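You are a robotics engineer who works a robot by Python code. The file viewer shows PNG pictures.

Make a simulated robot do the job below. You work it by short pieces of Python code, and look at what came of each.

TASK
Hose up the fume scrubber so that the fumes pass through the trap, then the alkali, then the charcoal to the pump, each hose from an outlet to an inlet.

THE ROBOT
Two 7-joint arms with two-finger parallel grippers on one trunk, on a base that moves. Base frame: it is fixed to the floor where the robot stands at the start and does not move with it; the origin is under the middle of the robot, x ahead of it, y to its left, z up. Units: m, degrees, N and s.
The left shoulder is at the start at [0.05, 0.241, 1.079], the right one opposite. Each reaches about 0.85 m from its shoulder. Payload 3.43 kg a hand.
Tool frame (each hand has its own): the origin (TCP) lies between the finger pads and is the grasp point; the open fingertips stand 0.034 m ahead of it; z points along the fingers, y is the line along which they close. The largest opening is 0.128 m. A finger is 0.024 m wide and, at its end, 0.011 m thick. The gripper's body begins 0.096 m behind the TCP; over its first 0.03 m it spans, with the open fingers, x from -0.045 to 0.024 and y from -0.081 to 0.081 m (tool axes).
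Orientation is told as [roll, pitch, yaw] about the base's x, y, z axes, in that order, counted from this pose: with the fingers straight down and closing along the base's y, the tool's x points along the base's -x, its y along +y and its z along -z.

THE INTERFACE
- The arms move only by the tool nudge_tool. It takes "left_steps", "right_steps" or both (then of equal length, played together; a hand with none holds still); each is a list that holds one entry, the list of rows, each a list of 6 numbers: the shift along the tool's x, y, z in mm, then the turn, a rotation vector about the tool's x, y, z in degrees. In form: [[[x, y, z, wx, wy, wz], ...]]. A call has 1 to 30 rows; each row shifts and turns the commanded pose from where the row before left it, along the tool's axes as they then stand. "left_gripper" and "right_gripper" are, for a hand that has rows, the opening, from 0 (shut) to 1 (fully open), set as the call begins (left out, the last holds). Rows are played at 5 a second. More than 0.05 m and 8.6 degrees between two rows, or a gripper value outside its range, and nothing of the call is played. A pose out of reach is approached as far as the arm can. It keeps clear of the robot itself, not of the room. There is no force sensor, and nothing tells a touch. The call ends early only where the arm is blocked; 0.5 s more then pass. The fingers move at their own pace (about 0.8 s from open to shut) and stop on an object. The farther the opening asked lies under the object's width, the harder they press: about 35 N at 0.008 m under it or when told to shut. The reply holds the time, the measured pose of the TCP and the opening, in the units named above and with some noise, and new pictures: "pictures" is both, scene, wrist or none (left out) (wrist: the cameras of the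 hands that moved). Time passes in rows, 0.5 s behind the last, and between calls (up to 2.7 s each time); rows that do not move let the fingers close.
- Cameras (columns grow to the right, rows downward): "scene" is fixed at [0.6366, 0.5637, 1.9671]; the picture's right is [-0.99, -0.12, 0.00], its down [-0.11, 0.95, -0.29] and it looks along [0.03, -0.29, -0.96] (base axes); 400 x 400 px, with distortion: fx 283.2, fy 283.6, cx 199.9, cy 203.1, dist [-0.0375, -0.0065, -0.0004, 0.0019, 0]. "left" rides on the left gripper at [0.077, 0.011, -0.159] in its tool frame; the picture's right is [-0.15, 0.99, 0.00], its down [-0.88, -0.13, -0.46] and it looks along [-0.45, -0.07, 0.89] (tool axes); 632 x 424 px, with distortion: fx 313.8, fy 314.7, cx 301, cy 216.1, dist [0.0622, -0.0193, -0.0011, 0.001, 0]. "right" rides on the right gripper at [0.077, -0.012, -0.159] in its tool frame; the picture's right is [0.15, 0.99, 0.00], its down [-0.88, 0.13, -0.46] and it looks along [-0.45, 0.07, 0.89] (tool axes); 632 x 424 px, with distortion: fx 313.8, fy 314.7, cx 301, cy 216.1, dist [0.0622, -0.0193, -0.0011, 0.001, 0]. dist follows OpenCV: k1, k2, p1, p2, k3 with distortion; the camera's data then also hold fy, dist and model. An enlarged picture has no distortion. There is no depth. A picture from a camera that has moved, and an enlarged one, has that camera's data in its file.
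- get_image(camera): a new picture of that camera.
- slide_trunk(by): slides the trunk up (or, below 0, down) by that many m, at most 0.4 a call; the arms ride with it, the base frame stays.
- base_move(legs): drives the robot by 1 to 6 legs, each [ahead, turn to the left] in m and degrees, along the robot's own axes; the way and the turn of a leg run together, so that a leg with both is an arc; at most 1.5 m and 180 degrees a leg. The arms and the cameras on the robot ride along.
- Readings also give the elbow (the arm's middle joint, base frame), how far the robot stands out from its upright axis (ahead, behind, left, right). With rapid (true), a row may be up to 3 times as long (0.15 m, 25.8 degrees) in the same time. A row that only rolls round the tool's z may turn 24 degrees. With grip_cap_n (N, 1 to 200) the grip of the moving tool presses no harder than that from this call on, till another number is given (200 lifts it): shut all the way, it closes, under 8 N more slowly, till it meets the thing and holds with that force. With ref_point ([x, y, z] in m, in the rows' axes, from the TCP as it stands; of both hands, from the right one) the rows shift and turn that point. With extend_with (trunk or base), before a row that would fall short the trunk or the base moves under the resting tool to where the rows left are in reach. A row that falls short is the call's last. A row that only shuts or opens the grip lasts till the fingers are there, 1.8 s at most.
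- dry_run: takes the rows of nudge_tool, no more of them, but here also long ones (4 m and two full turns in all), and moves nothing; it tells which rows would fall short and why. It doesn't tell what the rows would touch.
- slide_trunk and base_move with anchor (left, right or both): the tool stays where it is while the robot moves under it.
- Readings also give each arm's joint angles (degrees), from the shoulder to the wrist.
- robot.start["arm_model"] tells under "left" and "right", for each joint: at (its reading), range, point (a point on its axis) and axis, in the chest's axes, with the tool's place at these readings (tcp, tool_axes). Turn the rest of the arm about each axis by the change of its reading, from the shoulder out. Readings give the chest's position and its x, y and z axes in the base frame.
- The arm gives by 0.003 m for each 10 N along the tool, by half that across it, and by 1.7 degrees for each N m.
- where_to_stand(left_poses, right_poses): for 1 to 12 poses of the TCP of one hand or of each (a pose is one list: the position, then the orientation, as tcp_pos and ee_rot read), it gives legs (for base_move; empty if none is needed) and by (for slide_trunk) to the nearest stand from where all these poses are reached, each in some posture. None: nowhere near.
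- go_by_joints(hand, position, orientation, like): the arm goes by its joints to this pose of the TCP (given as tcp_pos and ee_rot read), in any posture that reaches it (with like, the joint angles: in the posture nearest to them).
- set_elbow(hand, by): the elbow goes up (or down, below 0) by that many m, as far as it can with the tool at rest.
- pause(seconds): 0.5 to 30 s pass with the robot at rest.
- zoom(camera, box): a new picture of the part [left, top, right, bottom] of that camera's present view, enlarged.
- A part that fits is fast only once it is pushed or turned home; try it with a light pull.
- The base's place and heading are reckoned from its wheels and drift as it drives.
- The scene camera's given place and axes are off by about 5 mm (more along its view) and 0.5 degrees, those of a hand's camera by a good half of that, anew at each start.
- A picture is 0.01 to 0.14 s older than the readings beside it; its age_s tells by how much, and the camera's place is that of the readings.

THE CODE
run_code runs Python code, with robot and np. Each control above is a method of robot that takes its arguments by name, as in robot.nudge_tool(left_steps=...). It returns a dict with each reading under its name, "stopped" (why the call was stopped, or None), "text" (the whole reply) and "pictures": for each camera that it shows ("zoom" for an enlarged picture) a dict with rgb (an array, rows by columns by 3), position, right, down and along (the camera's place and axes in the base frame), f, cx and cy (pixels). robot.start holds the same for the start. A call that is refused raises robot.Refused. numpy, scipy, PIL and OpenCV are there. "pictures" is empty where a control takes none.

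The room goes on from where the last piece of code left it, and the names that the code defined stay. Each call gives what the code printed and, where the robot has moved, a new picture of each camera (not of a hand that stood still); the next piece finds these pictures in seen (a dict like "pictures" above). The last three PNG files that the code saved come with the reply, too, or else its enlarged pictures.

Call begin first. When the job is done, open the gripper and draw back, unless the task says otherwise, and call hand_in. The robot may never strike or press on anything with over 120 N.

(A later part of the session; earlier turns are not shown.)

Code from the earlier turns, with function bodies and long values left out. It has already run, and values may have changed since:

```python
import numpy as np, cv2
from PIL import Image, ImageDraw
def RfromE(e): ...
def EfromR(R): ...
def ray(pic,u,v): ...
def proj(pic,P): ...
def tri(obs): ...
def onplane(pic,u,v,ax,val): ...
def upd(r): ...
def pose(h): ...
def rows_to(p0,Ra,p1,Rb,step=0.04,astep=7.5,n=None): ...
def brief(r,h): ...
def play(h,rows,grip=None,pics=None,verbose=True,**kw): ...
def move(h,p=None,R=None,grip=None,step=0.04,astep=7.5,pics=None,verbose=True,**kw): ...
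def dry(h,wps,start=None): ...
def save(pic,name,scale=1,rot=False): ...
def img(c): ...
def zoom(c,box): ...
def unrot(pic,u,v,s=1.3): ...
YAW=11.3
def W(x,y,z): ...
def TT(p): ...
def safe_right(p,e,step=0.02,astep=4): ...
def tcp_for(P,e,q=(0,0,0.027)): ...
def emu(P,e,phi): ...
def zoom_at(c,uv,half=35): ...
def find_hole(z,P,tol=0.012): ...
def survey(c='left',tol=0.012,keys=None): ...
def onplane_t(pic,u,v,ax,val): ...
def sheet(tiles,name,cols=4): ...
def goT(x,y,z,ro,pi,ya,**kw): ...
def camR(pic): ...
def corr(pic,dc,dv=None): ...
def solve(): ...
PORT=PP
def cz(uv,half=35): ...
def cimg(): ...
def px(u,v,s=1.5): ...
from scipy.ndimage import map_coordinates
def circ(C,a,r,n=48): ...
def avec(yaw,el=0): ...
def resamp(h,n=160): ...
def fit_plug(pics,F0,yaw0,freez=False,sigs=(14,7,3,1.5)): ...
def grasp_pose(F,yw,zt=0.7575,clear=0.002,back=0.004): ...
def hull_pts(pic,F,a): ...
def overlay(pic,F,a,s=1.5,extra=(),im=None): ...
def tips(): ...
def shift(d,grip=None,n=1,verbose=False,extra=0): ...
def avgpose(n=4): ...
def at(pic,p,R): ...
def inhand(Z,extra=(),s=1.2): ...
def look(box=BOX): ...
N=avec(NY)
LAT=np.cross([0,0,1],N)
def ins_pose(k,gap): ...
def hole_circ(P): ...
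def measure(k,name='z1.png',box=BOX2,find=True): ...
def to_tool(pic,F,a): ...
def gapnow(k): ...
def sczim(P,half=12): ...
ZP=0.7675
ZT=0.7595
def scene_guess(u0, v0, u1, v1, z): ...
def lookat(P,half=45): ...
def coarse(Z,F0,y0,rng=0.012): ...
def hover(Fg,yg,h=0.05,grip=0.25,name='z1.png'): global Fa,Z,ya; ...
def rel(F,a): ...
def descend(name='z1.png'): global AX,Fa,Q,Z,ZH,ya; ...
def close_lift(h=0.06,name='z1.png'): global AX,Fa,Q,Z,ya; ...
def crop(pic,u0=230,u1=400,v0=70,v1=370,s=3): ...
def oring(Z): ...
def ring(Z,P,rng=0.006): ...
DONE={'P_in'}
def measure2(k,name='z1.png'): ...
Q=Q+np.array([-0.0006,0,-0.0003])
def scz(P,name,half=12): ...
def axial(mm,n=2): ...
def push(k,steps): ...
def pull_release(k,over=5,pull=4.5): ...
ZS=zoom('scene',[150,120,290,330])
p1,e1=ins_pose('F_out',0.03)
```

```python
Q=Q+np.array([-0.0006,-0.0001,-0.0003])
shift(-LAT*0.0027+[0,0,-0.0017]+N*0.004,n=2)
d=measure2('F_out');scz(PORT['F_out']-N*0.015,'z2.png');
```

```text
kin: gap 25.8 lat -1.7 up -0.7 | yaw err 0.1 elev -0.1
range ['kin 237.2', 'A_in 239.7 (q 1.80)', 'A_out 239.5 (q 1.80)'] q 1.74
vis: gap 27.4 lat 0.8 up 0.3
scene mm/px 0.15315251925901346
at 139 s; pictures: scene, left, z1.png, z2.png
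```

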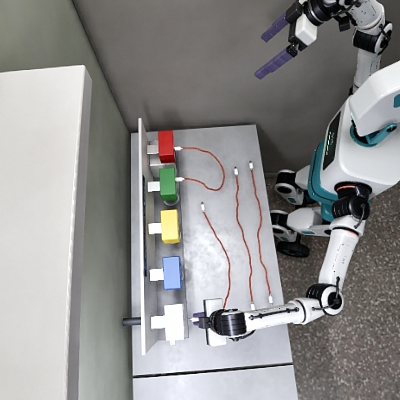

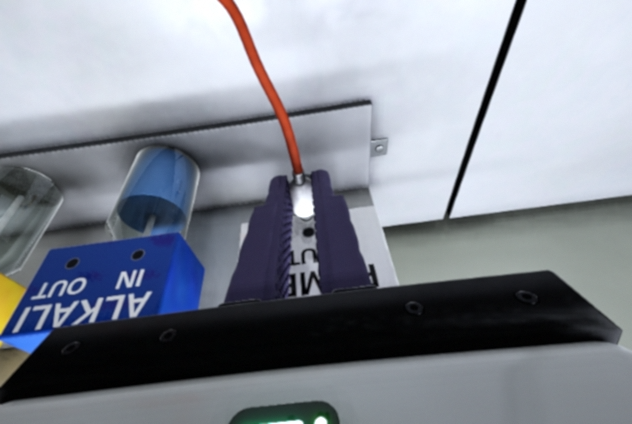

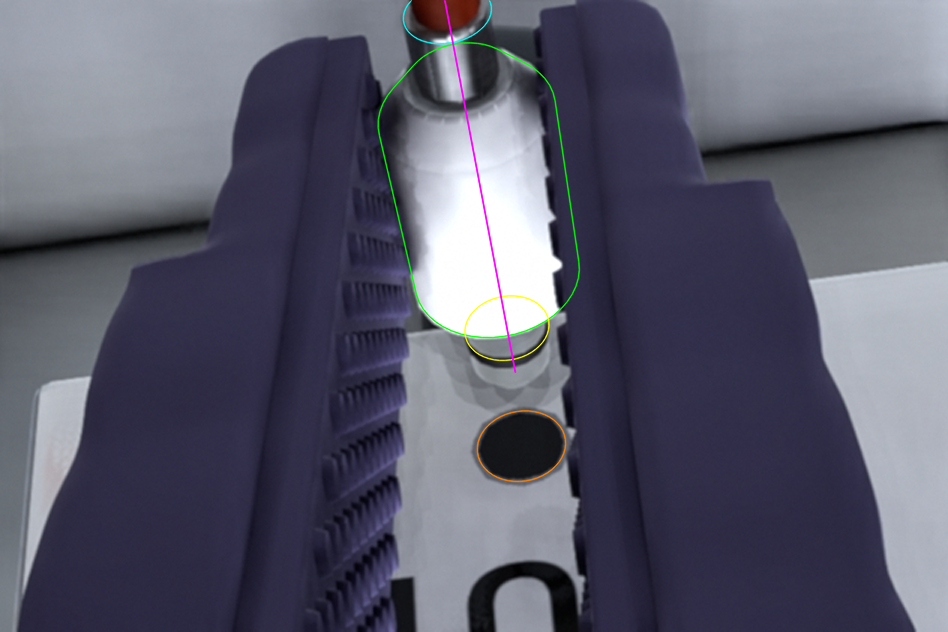

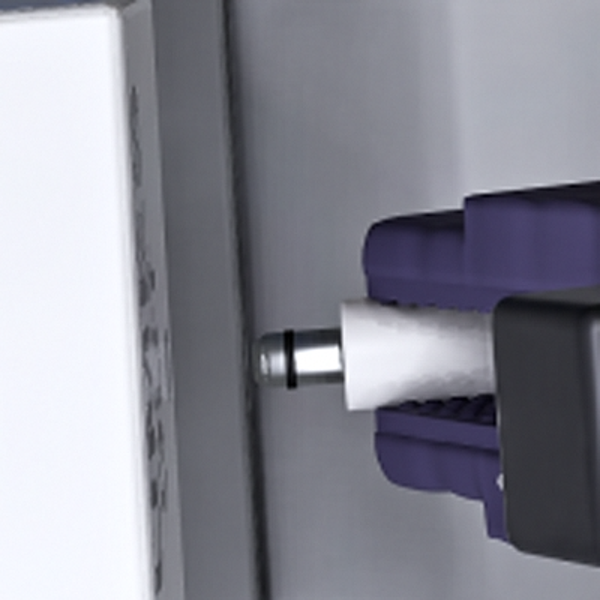

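```python
shift(-LAT*0.0006)
ims=push('F_out',[11,7,5,4,3,2]);sheet(ims,'z1.png',3)
```

```text
11 [15.4611 -2.4569  0.071 ] [  0.2 -22.1  11.1] 0.0141
7 [ 8.7838 -0.6396 -0.7122] [  0.2 -21.7  11.1] 0.0141
5 [ 5.9704 -0.5868  0.1423] [  0.2 -21.6  11.1] 0.0141
4 [ 2.8201 -1.5233 -0.0027] [  0.1 -21.5  11. ] 0.0141
3 [-1.2481 -1.2622 -0.9481] [  0.1 -21.4  11.1] 0.0142
2 [-1.0919 -1.5828 -0.8481] [  0.1 -21.4  11. ] 0.0142
at 144 s; pictures: scene, left, z1.png
```

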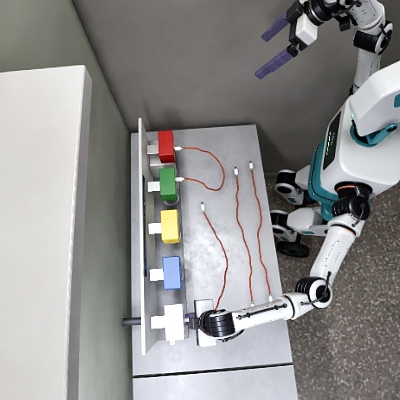

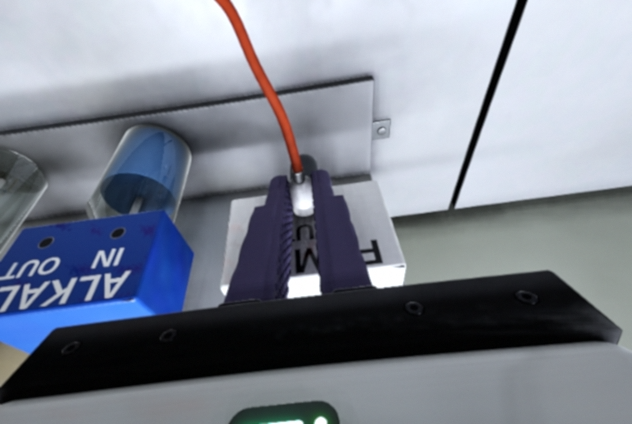

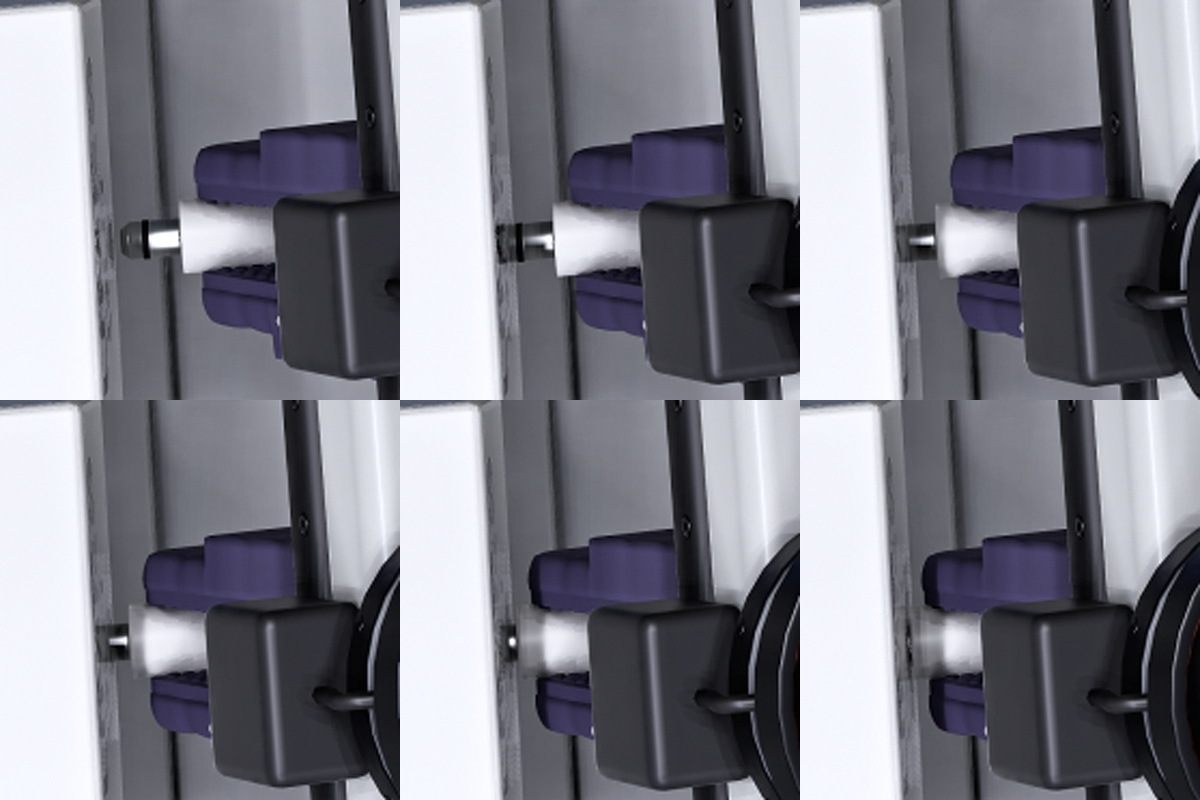

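```python
i0=[sczim(PORT['F_out']-N*0.015)]+push('F_out',[2]);sheet(i0,'z2.png',2)
pull_release('F_out',over=6.5)
```

```text
2 [-1.738  -1.3856 -0.4486] [  0.2 -21.4  10.9] 0.0142
-11.0 [-1.6871 -1.8386 -0.006 ] [  0.4 -22.8  11.1] 0.0142
[-1.2841 -1.7495  0.171 ] [  0.2 -22.1  11.1]
released [-1.4804 -1.7878  0.171 ] [  0.2 -22.1  11.1]
left t 150.1 pos [0.592, 0.6416, 1.0034] rot [0.2, -22.2, 11.1] gap 0.0327 J [111.0, 88.0, -83.0, 68.8, 80.1, -94.0, -1.0] stopped: None
at 150 s; pictures: scene, left, z2.png, z1.png
```

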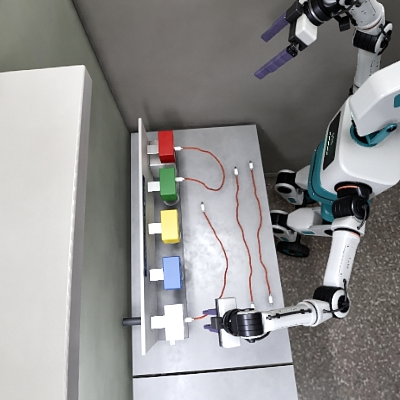

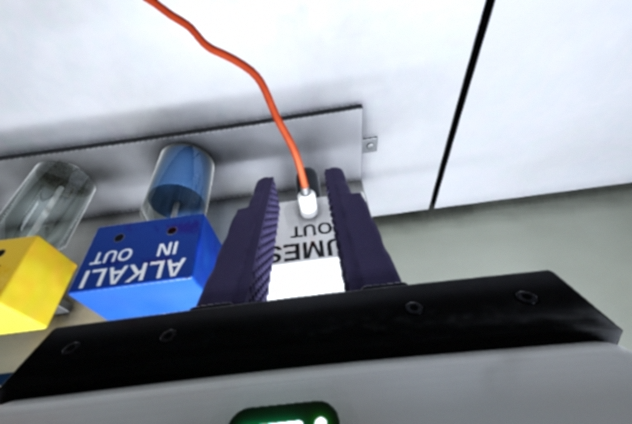

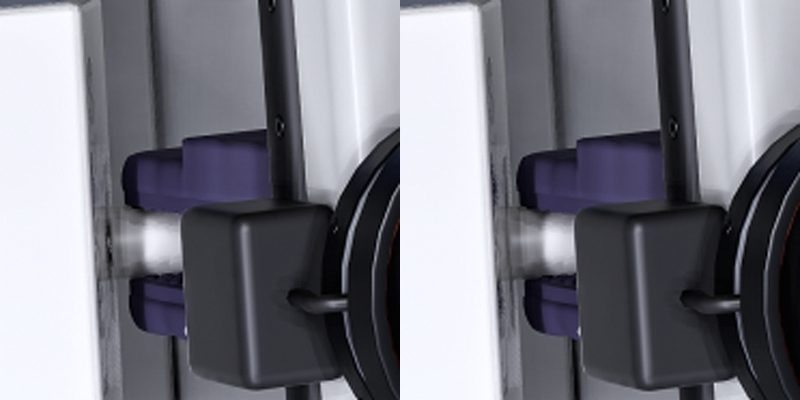

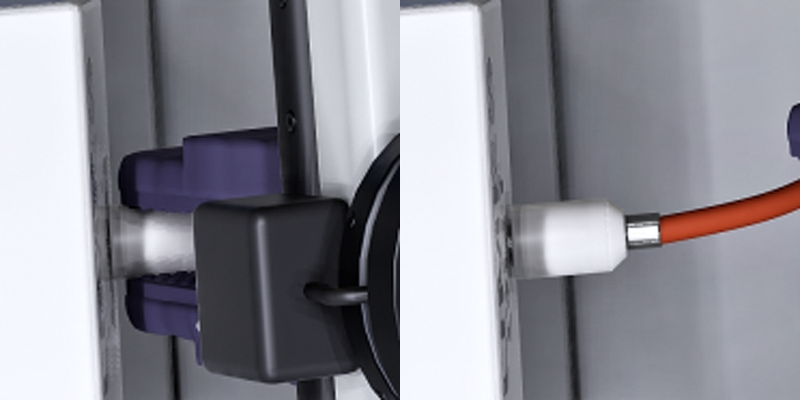

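```python
sc=img('scene');ims=[]
for k in ('P_in','C_out','F_out'):
    z=zoom_at('scene',proj(sc,PORT[k]-N*0.0)[0]+[0,2],8);print(k,z['f'],((PORT[k]-z['position'])@z['along'])/z['f']*1000)
    ims.append(cv2.resize(z['rgb'],None,fx=1.3,fy=1.3,interpolation=cv2.INTER_CUBIC))
sheet(ims,'z1.png',3)
Z=lookat(PORT['F_out'],35);Image.fromarray(overlay(Z,PORT['F_out'],N,1.5)).save('z2.png')
```

```text
P_in 4220.0 0.2759337671610199
C_out 4220.0 0.2662404798504109
F_out 4220.0 0.2296481540954943
at 151 s; pictures: scene, z1.png, z2.png
```

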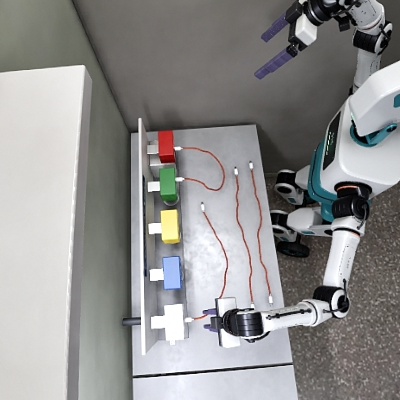

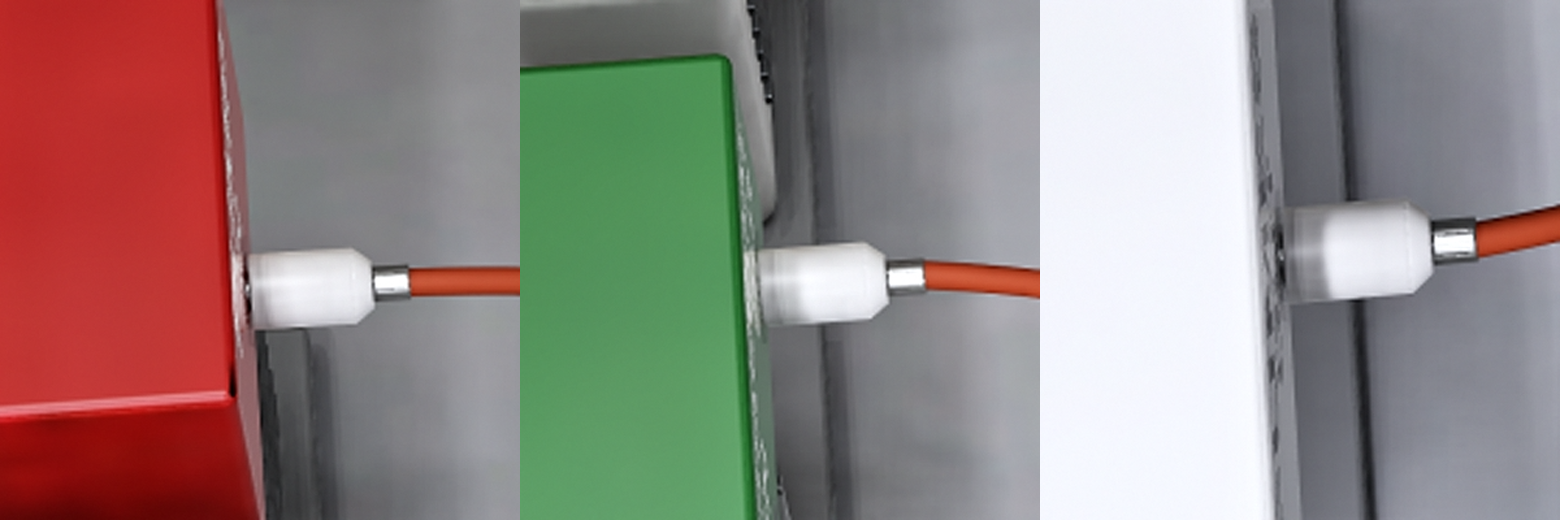

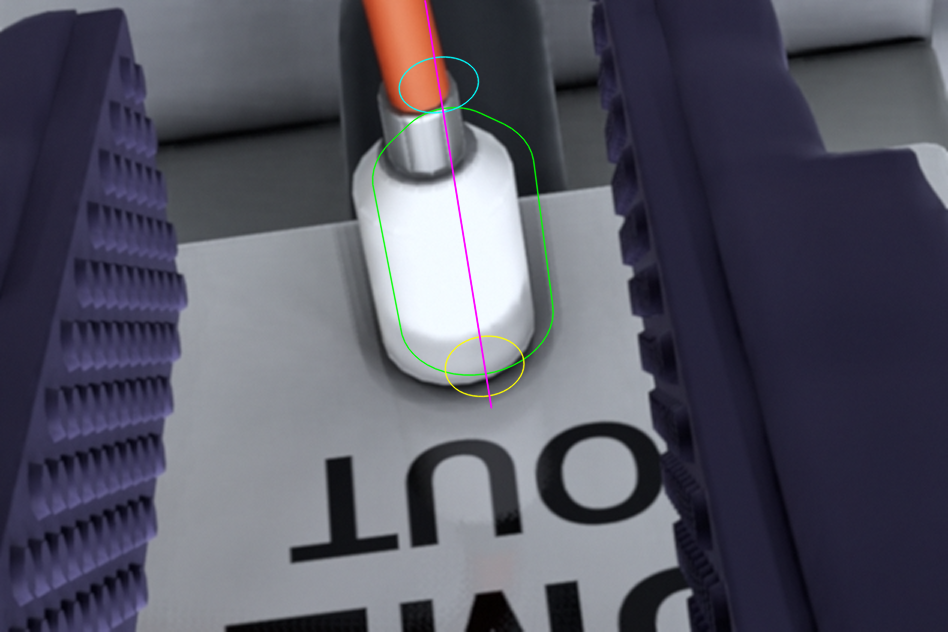

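```python
def scene_plug(uv,name='z2.png'):
    z=zoom_at('scene',uv,14);g=z['rgb'].astype(np.float32)
    P=onplane(img('scene'),*uv,2,ZP);best=None
    gg=g.min(2);gg=cv2.GaussianBlur(np.maximum(gg,np.median(gg)*0.9),(0,0),2);red=cv2.GaussianBlur(g[...,0]-g[...,1],(0,0),2)
    for yw in range(0,360,10):
        a=avec(yw)
        for dx in np.arange(-0.012,0.0121,0.002):
            for dy in np.arange(-0.012,0.0121,0.002):
                F=P+a*0.012+[dx,dy,0];q,nn=resamp(hull_pts(z,F,a),40)
                f=lambda G,q:map_coordinates(G,q[:,::-1].T,order=1,mode='nearest')
                v=np.mean(f(gg,q-nn*4)-f(gg,q+nn*4))+0.2*np.mean(f(red,proj(z,np.array([F-a*0.037,F-a*0.04]))))
                if best is None or v>best[0]: best=(v,F,yw)
    F,yw=fit_plug([z],best[1],best[2],sigs=(2,1.2));yw=(yw+180)%360-180
    Image.fromarray(overlay(z,F,avec(yw),1.3)).save(name)
    F=F+W(-0.003,-0.011,0);print('scene plug',TT(F),yw-YAW);return F,yw
Fg,yg=scene_plug((203,206))
pg,eg=grasp_pose(Fg,yg,zt=ZT)
dry('left',[(W(0.65,0.25,1.0),[0,-22,YAW-30]),(pg+[0,0,0.12],eg),(pg,eg),(W(0.65,0.15,0.94),eg),ins_pose('T_in',0.08),ins_pose('T_in',-0.008)])
```

```text
scene plug [0.691  0.0573 0.7675] -86.04868678262248
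every row is in reach
at 151 s; pictures: scene, z2.png
```

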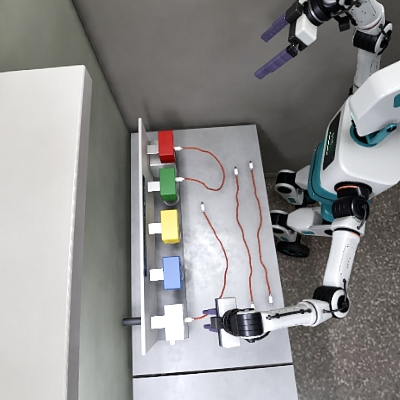

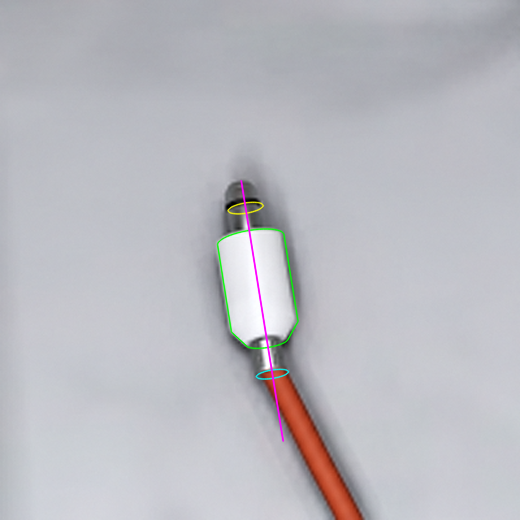

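```python
r=goT(0.65,0.25,1.0,0,-22,-30,step=0.03,astep=6)
r=move('left',pg+[0,0,0.14],eg,step=0.03,astep=6)
hover(Fg,yg)
```

```text
left t 152.8 pos [0.5879, 0.3744, 1.0] rot [0.4, -21.9, -19.0] gap 0.0327 J [107.9, 83.5, -83.1, 106.6, 93.5, -91.8, 14.2] stopped: None
left t 155.3 pos [0.6581, 0.2146, 0.9384] rot [0.1, -22.3, -74.6] gap 0.0327 J [98.5, 57.2, -88.3, 84.7, 107.2, -81.4, -37.5] stopped: None
left t 156.5 pos [0.6606, 0.2189, 0.8448] rot [0.0, -22.2, -74.6] gap 0.0327 J [88.7, 58.2, -91.2, 85.6, 103.9, -70.5, -40.8] stopped: None
elbow [0.4685 0.3822 1.0752]
[0.6899 0.0561 0.7675] -85.61340954086582
at 157 s; pictures: scene, left, z1.png
```

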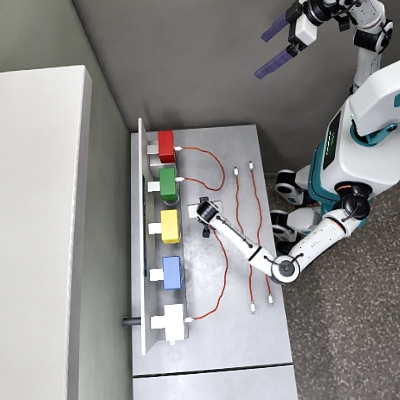

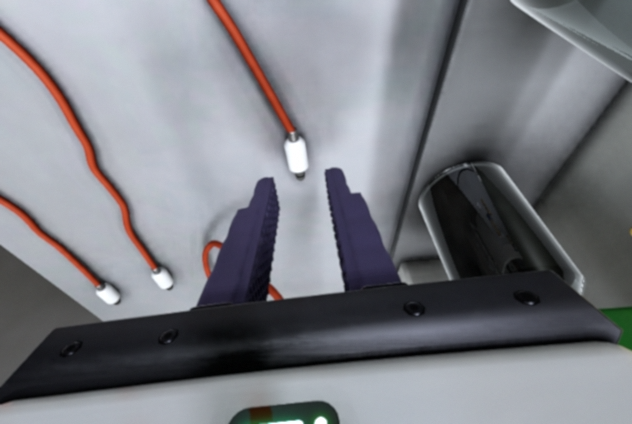

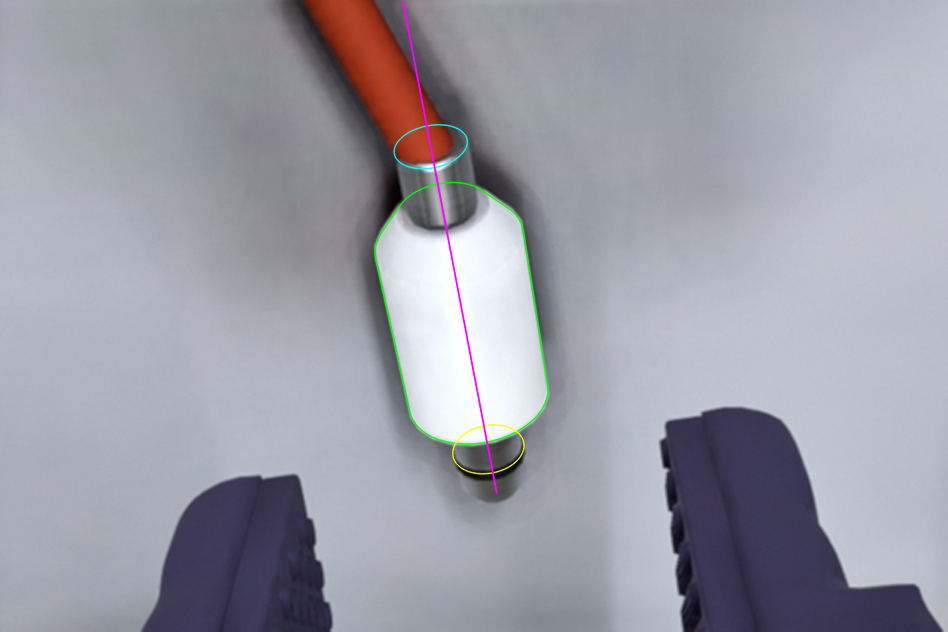

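```python
descend()
```

```text
left t 159.4 pos [0.6589, 0.2146, 0.7961] rot [-0.4, -21.5, -74.6] gap 0.0327 J [84.9, 56.9, -94.1, 84.6, 102.6, -64.9, -41.7] stopped: None
[0.6898 0.055  0.7675] -85.87110570454746 want [0.6881 0.0816 0.7958] is [0.6881 0.0814 0.796 ]
plug in tool mm [-14.1591   0.0849  36.2091] axis [-0.9304  0.0031  0.3665] | front corner along -2.8 up 1.3 | low corner up -7.5
at 160 s; pictures: scene, left, z1.png
```

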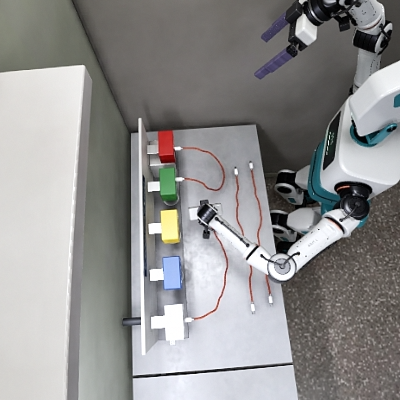

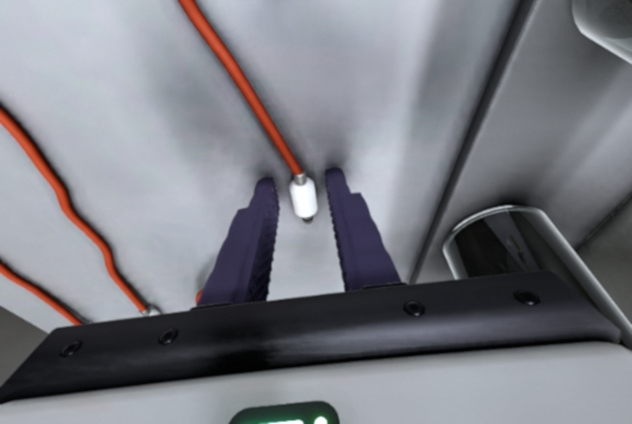

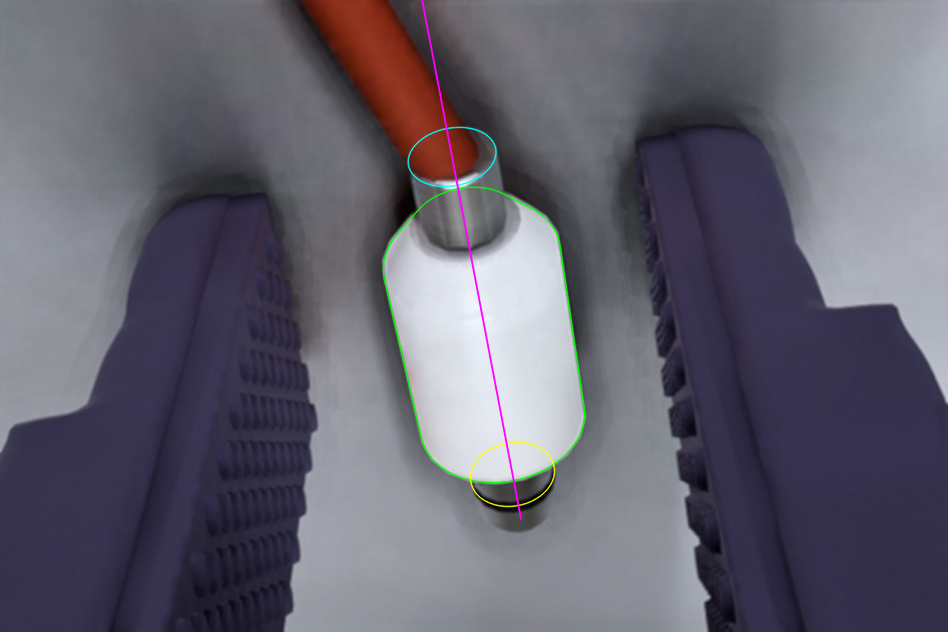

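```python
close_lift(0.05,'z3.png');Q[1]=-0.0004;Q=Q+np.array([-0.0005,0,-0.0003])
r=goT(0.66,0.14,0.94,0,-22,-60,step=0.02,astep=6)
p1,e1=ins_pose('T_in',0.08);r=move('left',p1,e1,step=0.02,astep=6)
p1,e1=ins_pose('T_in',0.031);r=move('left',p1-LAT*0.002,e1,step=0.015)
d=measure2('T_in');scz(PORT['T_in']-N*0.015,'z2.png');
```

```text
plug in tool mm [-14.2083   0.0605  36.3361] axis [-0.9304  0.0028  0.3665] | front corner along -2.9 up 1.4 | low corner up -7.4
gap 0.0144
gap 0.0143
left t 164.9 pos [0.6196, 0.2684, 0.9411] rot [-0.2, -22.4, -49.0] gap 0.0143 J [101.1, 71.7, -88.9, 102.6, 99.2, -78.4, -8.2] stopped: None
left t 167.5 pos [0.6304, 0.3419, 0.9524] rot [0.3, -21.3, 11.2] gap 0.0143 J [107.1, 71.9, -93.3, 106.1, 81.2, -88.7, 53.9] stopped: None
left t 168.8 pos [0.6786, 0.3484, 0.9527] rot [0.1, -21.8, 10.7] gap 0.0143 J [105.0, 66.2, -92.8, 94.4, 80.6, -86.0, 47.7] stopped: None
kin: gap 30.7 lat -3.7 up 0.8 | yaw err -0.3 elev 0.4
range ['kin 241.7', 'A_in 242.6 (q 1.78)', 'A_out 242.2 (q 1.79)', 'C_in 243.5 (q 1.80)'] q 1.36
vis: gap 31.5 lat -1.3 up 0.2
scene mm/px 0.167252649272174
at 169 s; pictures: scene, left, z3.png, z1.png, z2.png
```

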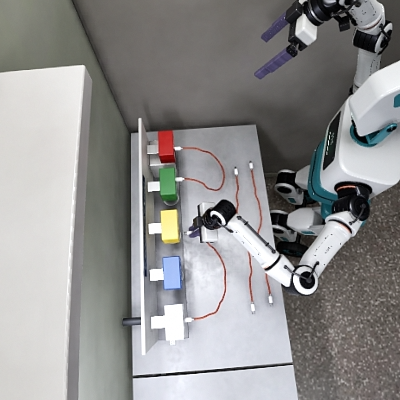

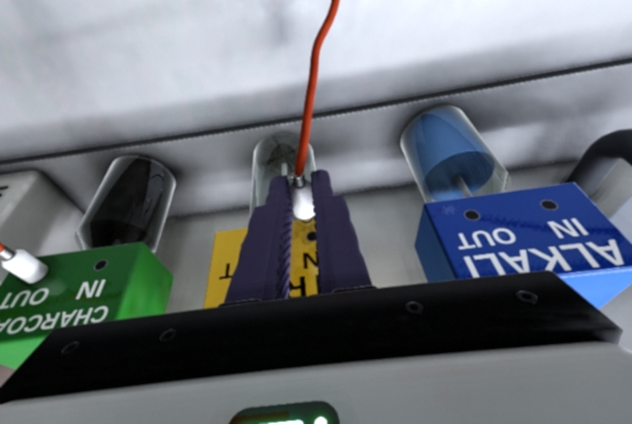

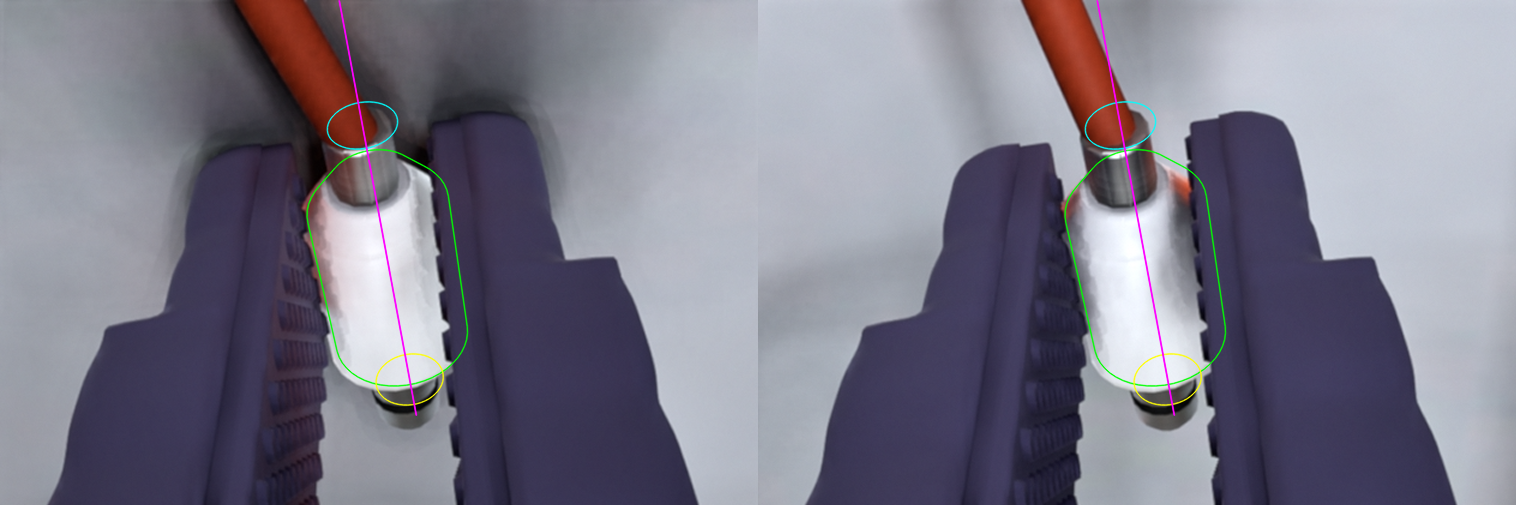

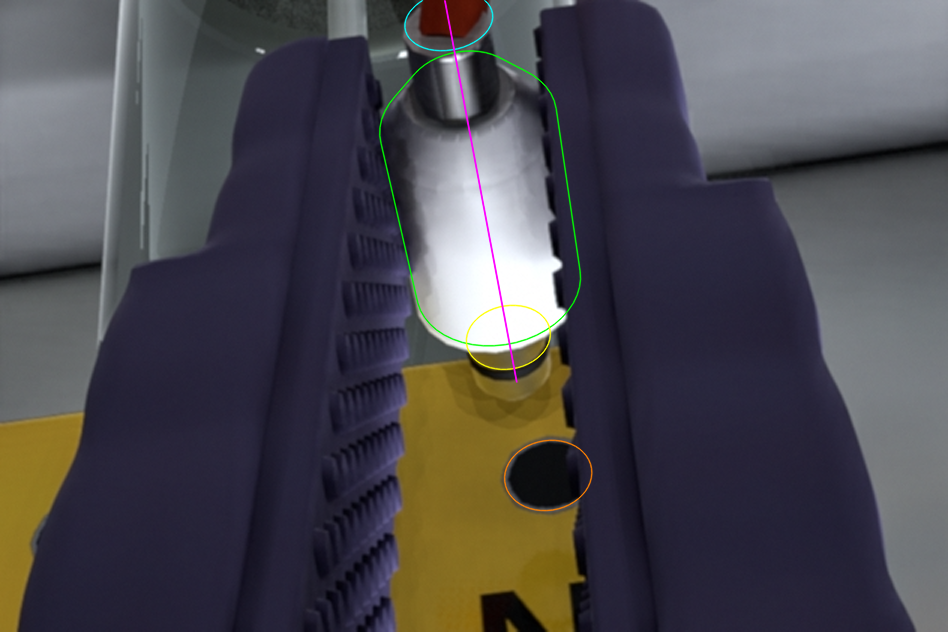

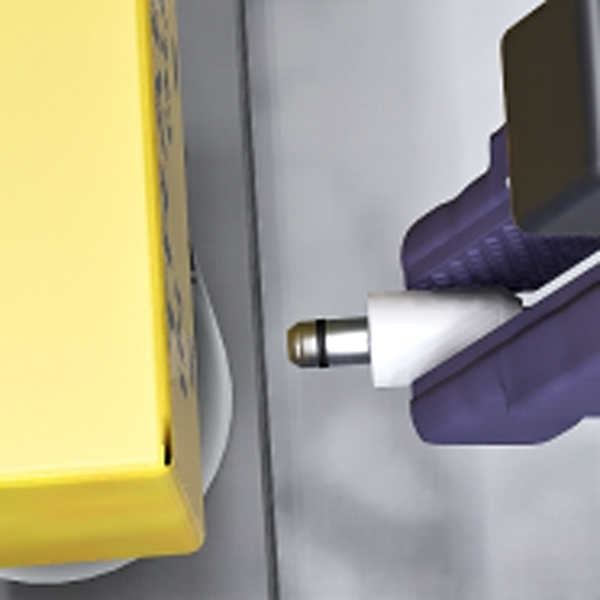

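```python
Q=Q+np.array([-0.0005,0,-0.0002])
shift(LAT*0.0013+N*0.004+[0,0,-0.0002],n=2)
d=measure2('T_in','z2.png')
if abs(d@LAT)<0.001 and abs(d[2])<0.0013:
    g=-d@N*1000
    ims=push('T_in',[g-16,7,5,4,3,3]);sheet(ims,'z1.png',3)
```

```text
kin: gap 28.4 lat -1.4 up 0.0 | yaw err -0.3 elev 0.4
range ['kin 241.0', 'A_in 239.8 (q 1.78)', 'A_out 239.5 (q 1.79)', 'T_out 239.0 (q 0.88)', 'C_in 240.2 (q 1.80)'] q 1.69
vis: gap 27.4 lat 0.5 up 0.5
11.353818771511587 [15.3315 -1.7293 -0.2125] [  0.1 -21.8  10.7] 0.0143
7 [10.4941 -2.2597 -0.9608] [  0.2 -21.7  10.6] 0.0144
5 [ 5.9112 -2.5845 -0.0033] [  0.1 -21.4  10.7] 0.0144
4 [ 3.5901 -1.3279  0.0592] [  0.3 -20.9  10.7] 0.0144
3 [ 0.5307 -1.3133 -0.7408] [  0.3 -20.9  10.7] 0.0143
3 [-0.139  -2.1208  0.2651] [  0.3 -20.7  10.6] 0.0143
at 175 s; pictures: scene, left, z2.png, z1.png
```

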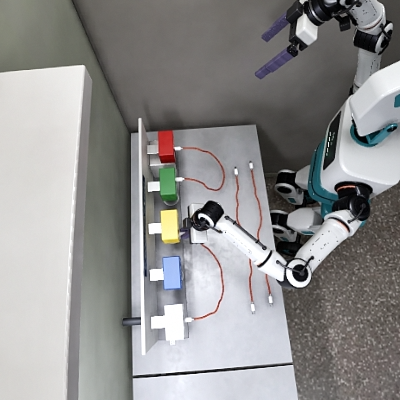

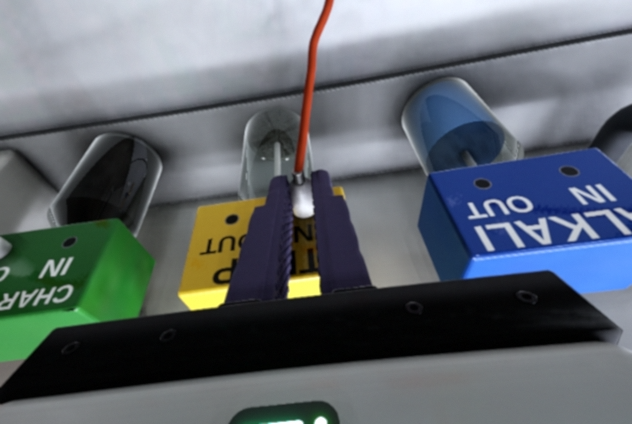

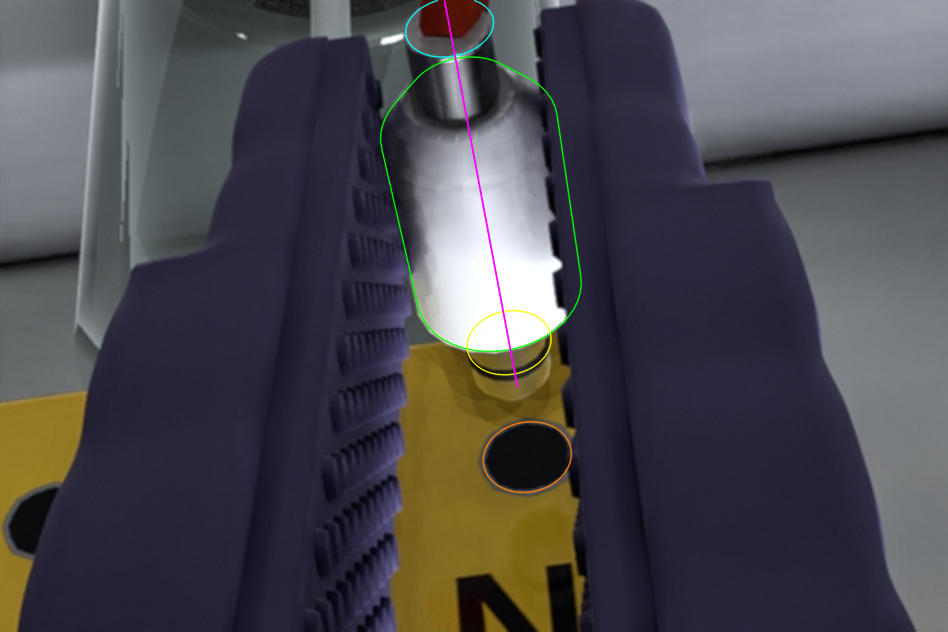

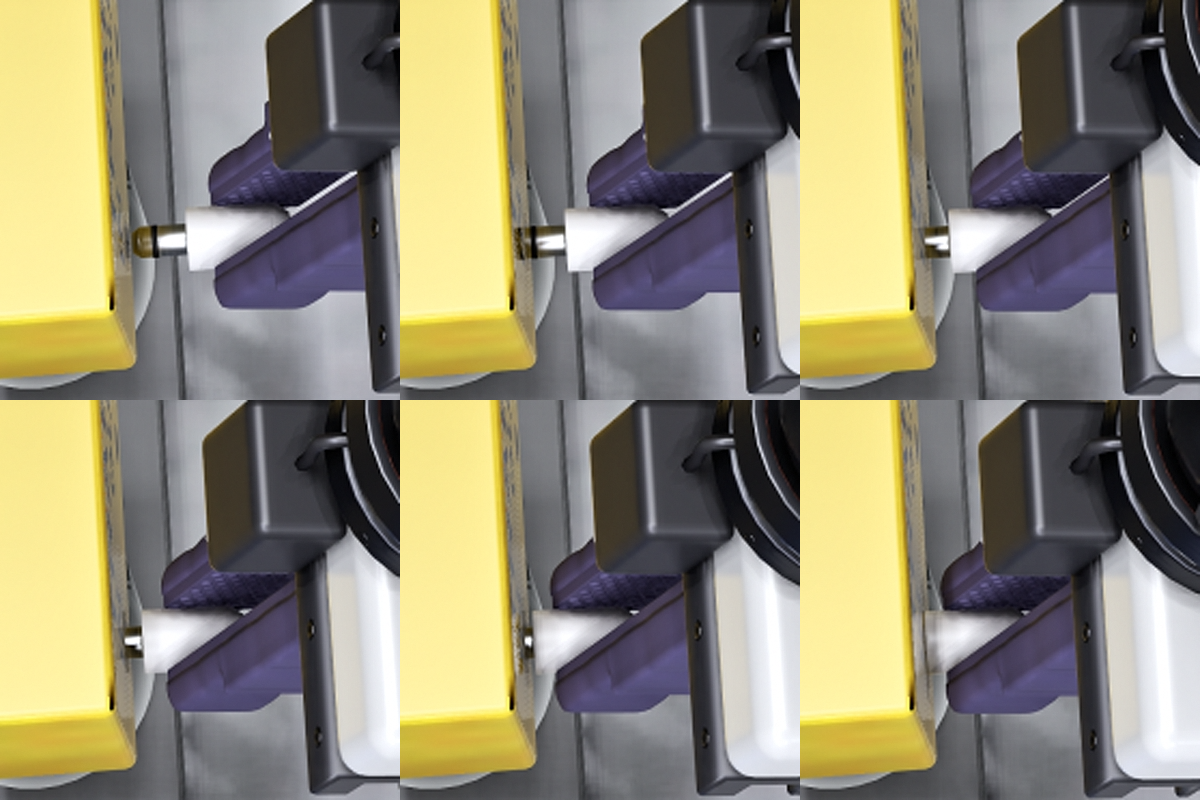

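```python
def finish(k,over=6,extra=2.5,pull=4.0):
    ims=push(k,[extra]);g0=gapnow(k)[0][0]
    ims+=push(k,[-(over+extra+pull)]);g1=gapnow(k)[0][0]
    ims+=push(k,[pull+7.5]);axial(-6.5,3)
    if g1-g0<2.8:
        play('left',[[0]*6],grip=0.25,verbose=False);print('released',*gapnow(k))
        shift(-N*0.012+[0,0,0.03],n=3)
        shift(-N*0.05+[0,0,0.02],n=3,verbose=True);DONE.add(k)
    else: print('MOVED under pull')
    ims.append(sczim(PORT[k]-N*0.015));sheet(ims,'z1.png',4)
finish('T_in')
```

```text
2.5 [-1.0703 -2.3928  0.1251] [  0.2 -20.4  10.6] 0.0143
-12.5 [-0.7382 -1.9563  1.1274] [  0.2 -22.3  10.8] 0.0143
11.5 [-1.2576 -2.0882  1.0651] [  0.3 -20.7  10.7] 0.0143
released [-1.1948 -1.8461  0.9434] [  0.3 -21.5  10.6]
left t 182.6 pos [0.6491, 0.3443, 1.0031] rot [0.1, -21.6, 10.7] gap 0.0323 J [111.1, 67.3, -90.1, 97.7, 83.9, -94.2, 48.8] stopped: None
at 183 s; pictures: scene, left, z1.png
```

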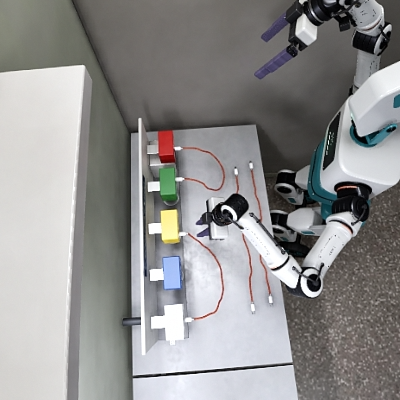

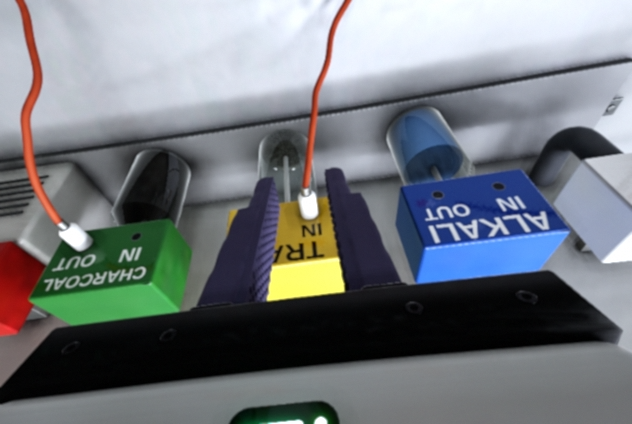

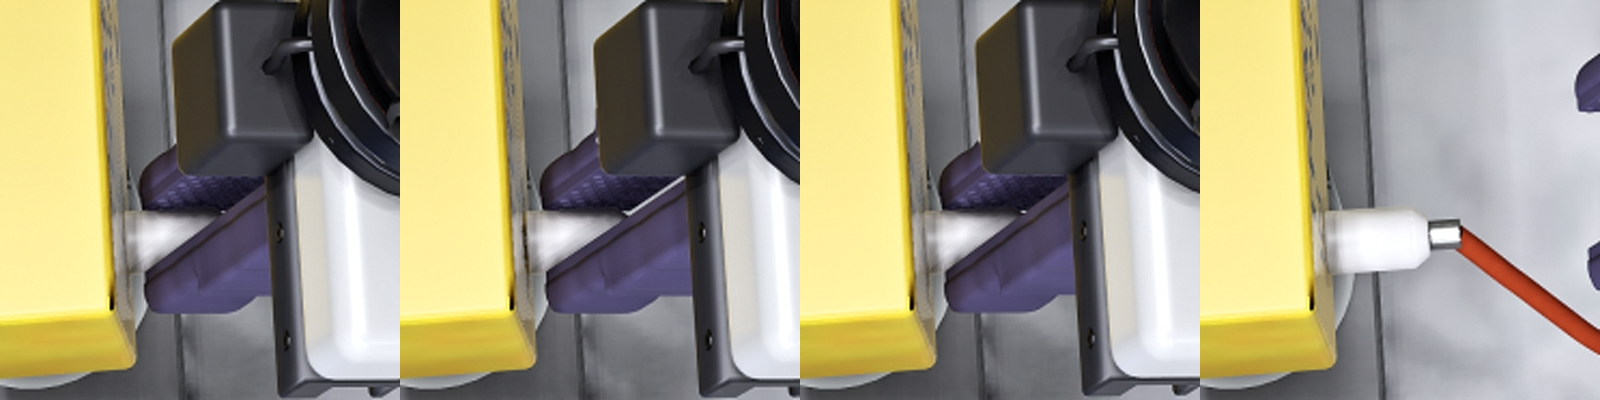

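```python
Fg,yg=scene_plug((253,307))
pg,eg=grasp_pose(Fg,yg,zt=ZT)
r=dry('left',[(W(0.58,0.40,0.98),[0,-22,YAW+40]),(pg+[0,0,0.05],eg),(pg,eg),(W(0.56,0.44,0.94),eg),ins_pose('A_out',0.08),ins_pose('A_out',-0.008)])
if 'every row' in r['text']:
    goT(0.58,0.40,0.98,0,-22,40,step=0.03,astep=6)
    hover(Fg,yg)
```

```text
scene plug [0.5258 0.5122 0.7675] 89.83312818061673
every row is in reach
left t 184.7 pos [0.4891, 0.5037, 0.9809] rot [0.0, -21.7, 51.5] gap 0.0323 J [111.0, 98.4, -84.1, 117.6, 77.2, -110.1, 73.1] stopped: None
left t 187.0 pos [0.4203, 0.583, 0.8449] rot [-0.6, -22.0, 101.3] gap 0.0323 J [105.2, 108.1, -103.7, 113.7, 65.8, -101.6, 114.0] stopped: None
elbow [0.2471 0.5163 1.0529]
[0.5258 0.5125 0.7675] 89.62989265349333
at 187 s; pictures: scene, left, z2.png, z1.png
```

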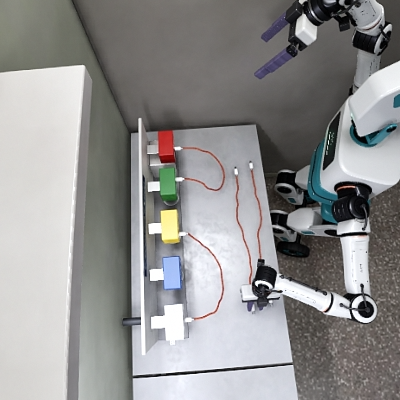

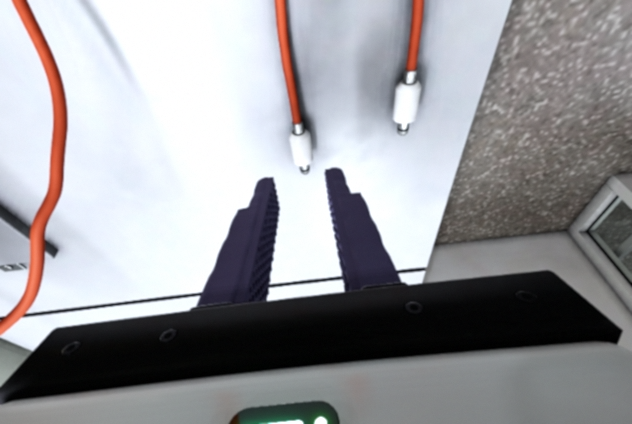

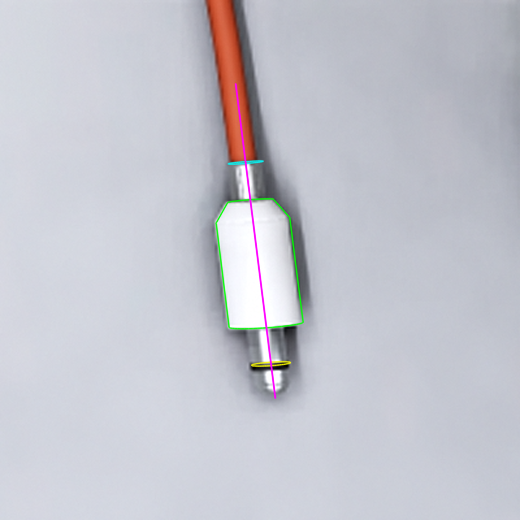

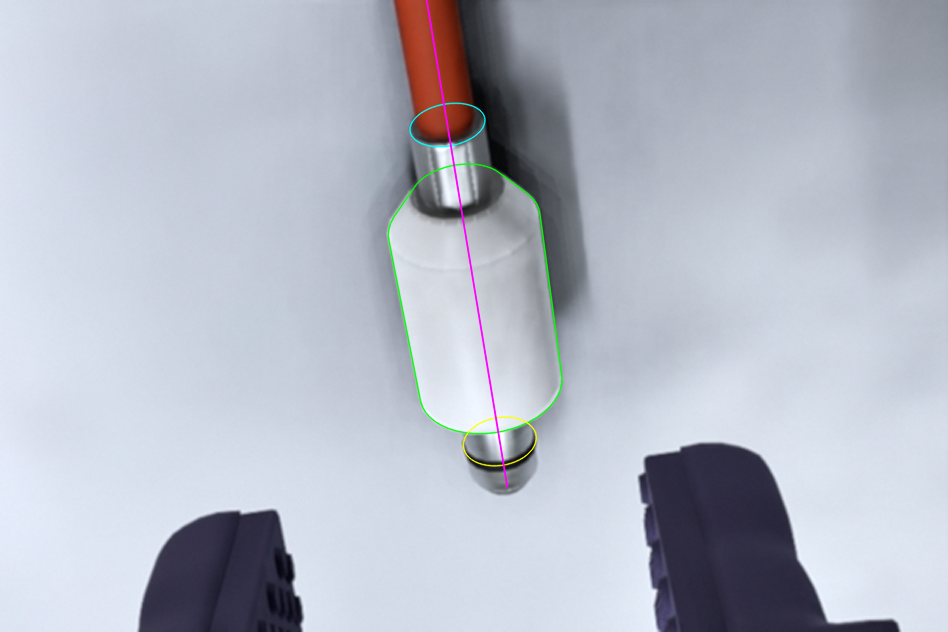

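```python
descend()
```

```text
left t 190.9 pos [0.4202, 0.5806, 0.797] rot [0.2, -22.1, 101.0] gap 0.0323 J [103.0, 106.9, -111.8, 112.5, 63.3, -93.2, 117.7] stopped: None
[0.5249 0.5123 0.7675] 90.00983762892565 want [0.5261 0.4868 0.7958] is [0.525  0.486  0.7958]
plug in tool mm [-13.6913   0.1472  36.1043] axis [-0.9265  0.0041  0.3762] | front corner along -2.4 up 1.3 | low corner up -7.7
at 191 s; pictures: scene, left, z1.png
```

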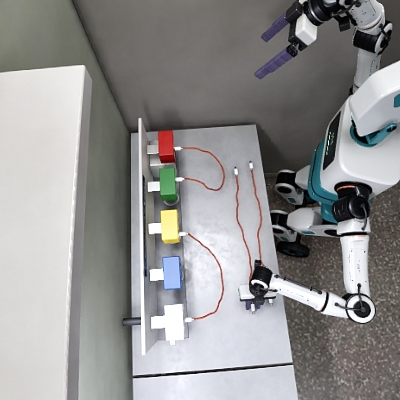

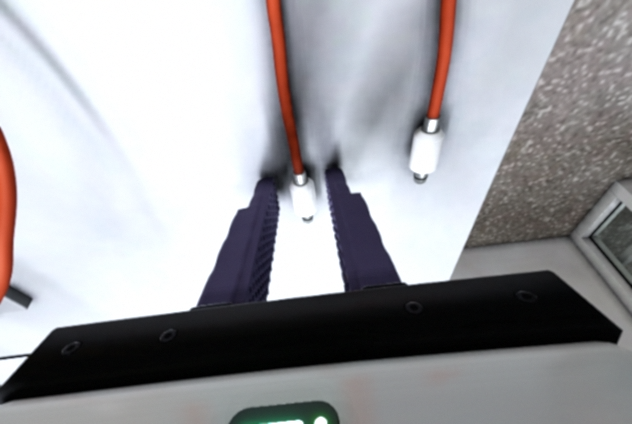

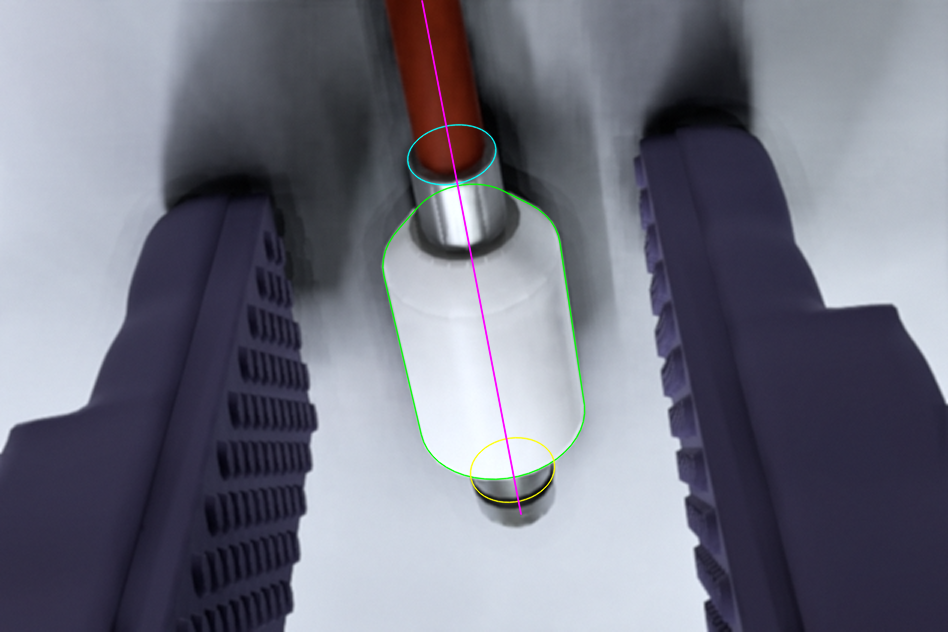

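```python
close_lift(0.05,'z3.png');Q[1]=-0.0004;Q=Q+np.array([-0.0006,0,-0.0003])
r=goT(0.54,0.43,0.96,0,-22,75,step=0.02,astep=6)
r=goT(0.63,0.36,0.97,0,-22,30,step=0.02,astep=6)
p1,e1=ins_pose('A_out',0.08);r=move('left',p1,e1,step=0.02,astep=6)
p1,e1=ins_pose('A_out',0.031);r=move('left',p1-LAT*0.001,e1,step=0.015)
d=measure2('A_out');scz(PORT['A_out']-N*0.015,'z2.png');
```

```text
plug in tool mm [-13.8169   0.128   36.1553] axis [-0.9265  0.0037  0.3762] | front corner along -2.5 up 1.3 | low corner up -7.7
gap 0.0142
gap 0.0142
left t 196.8 pos [0.4456, 0.5283, 0.9596] rot [-0.1, -22.2, 86.2] gap 0.0142 J [93.0, 100.3, -73.0, 118.0, 76.8, -115.5, 106.1] stopped: None
left t 199.1 pos [0.5467, 0.4752, 0.9705] rot [0.1, -22.0, 41.4] gap 0.0142 J [91.3, 90.6, -70.1, 112.0, 76.8, -102.2, 67.5] stopped: None
left t 200.6 pos [0.6067, 0.4578, 0.9518] rot [0.0, -22.3, 11.0] gap 0.0142 J [87.6, 87.0, -70.9, 102.4, 80.6, -88.1, 34.5] stopped: None
left t 201.8 pos [0.6553, 0.4656, 0.952] rot [-0.1, -22.1, 11.0] gap 0.0142 J [87.4, 78.7, -70.2, 89.9, 78.3, -88.1, 29.7] stopped: None
kin: gap 31.4 lat -1.3 up -0.8 | yaw err -0.0 elev -0.0
range ['kin 242.2', 'A_in 241.6 (q 1.80)', 'T_out 242.3 (q 1.80)'] q 1.57
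vis: gap 31.2 lat 0.7 up -0.3
scene mm/px 0.16178714386794527
at 202 s; pictures: scene, left, z3.png, z1.png, z2.png
```

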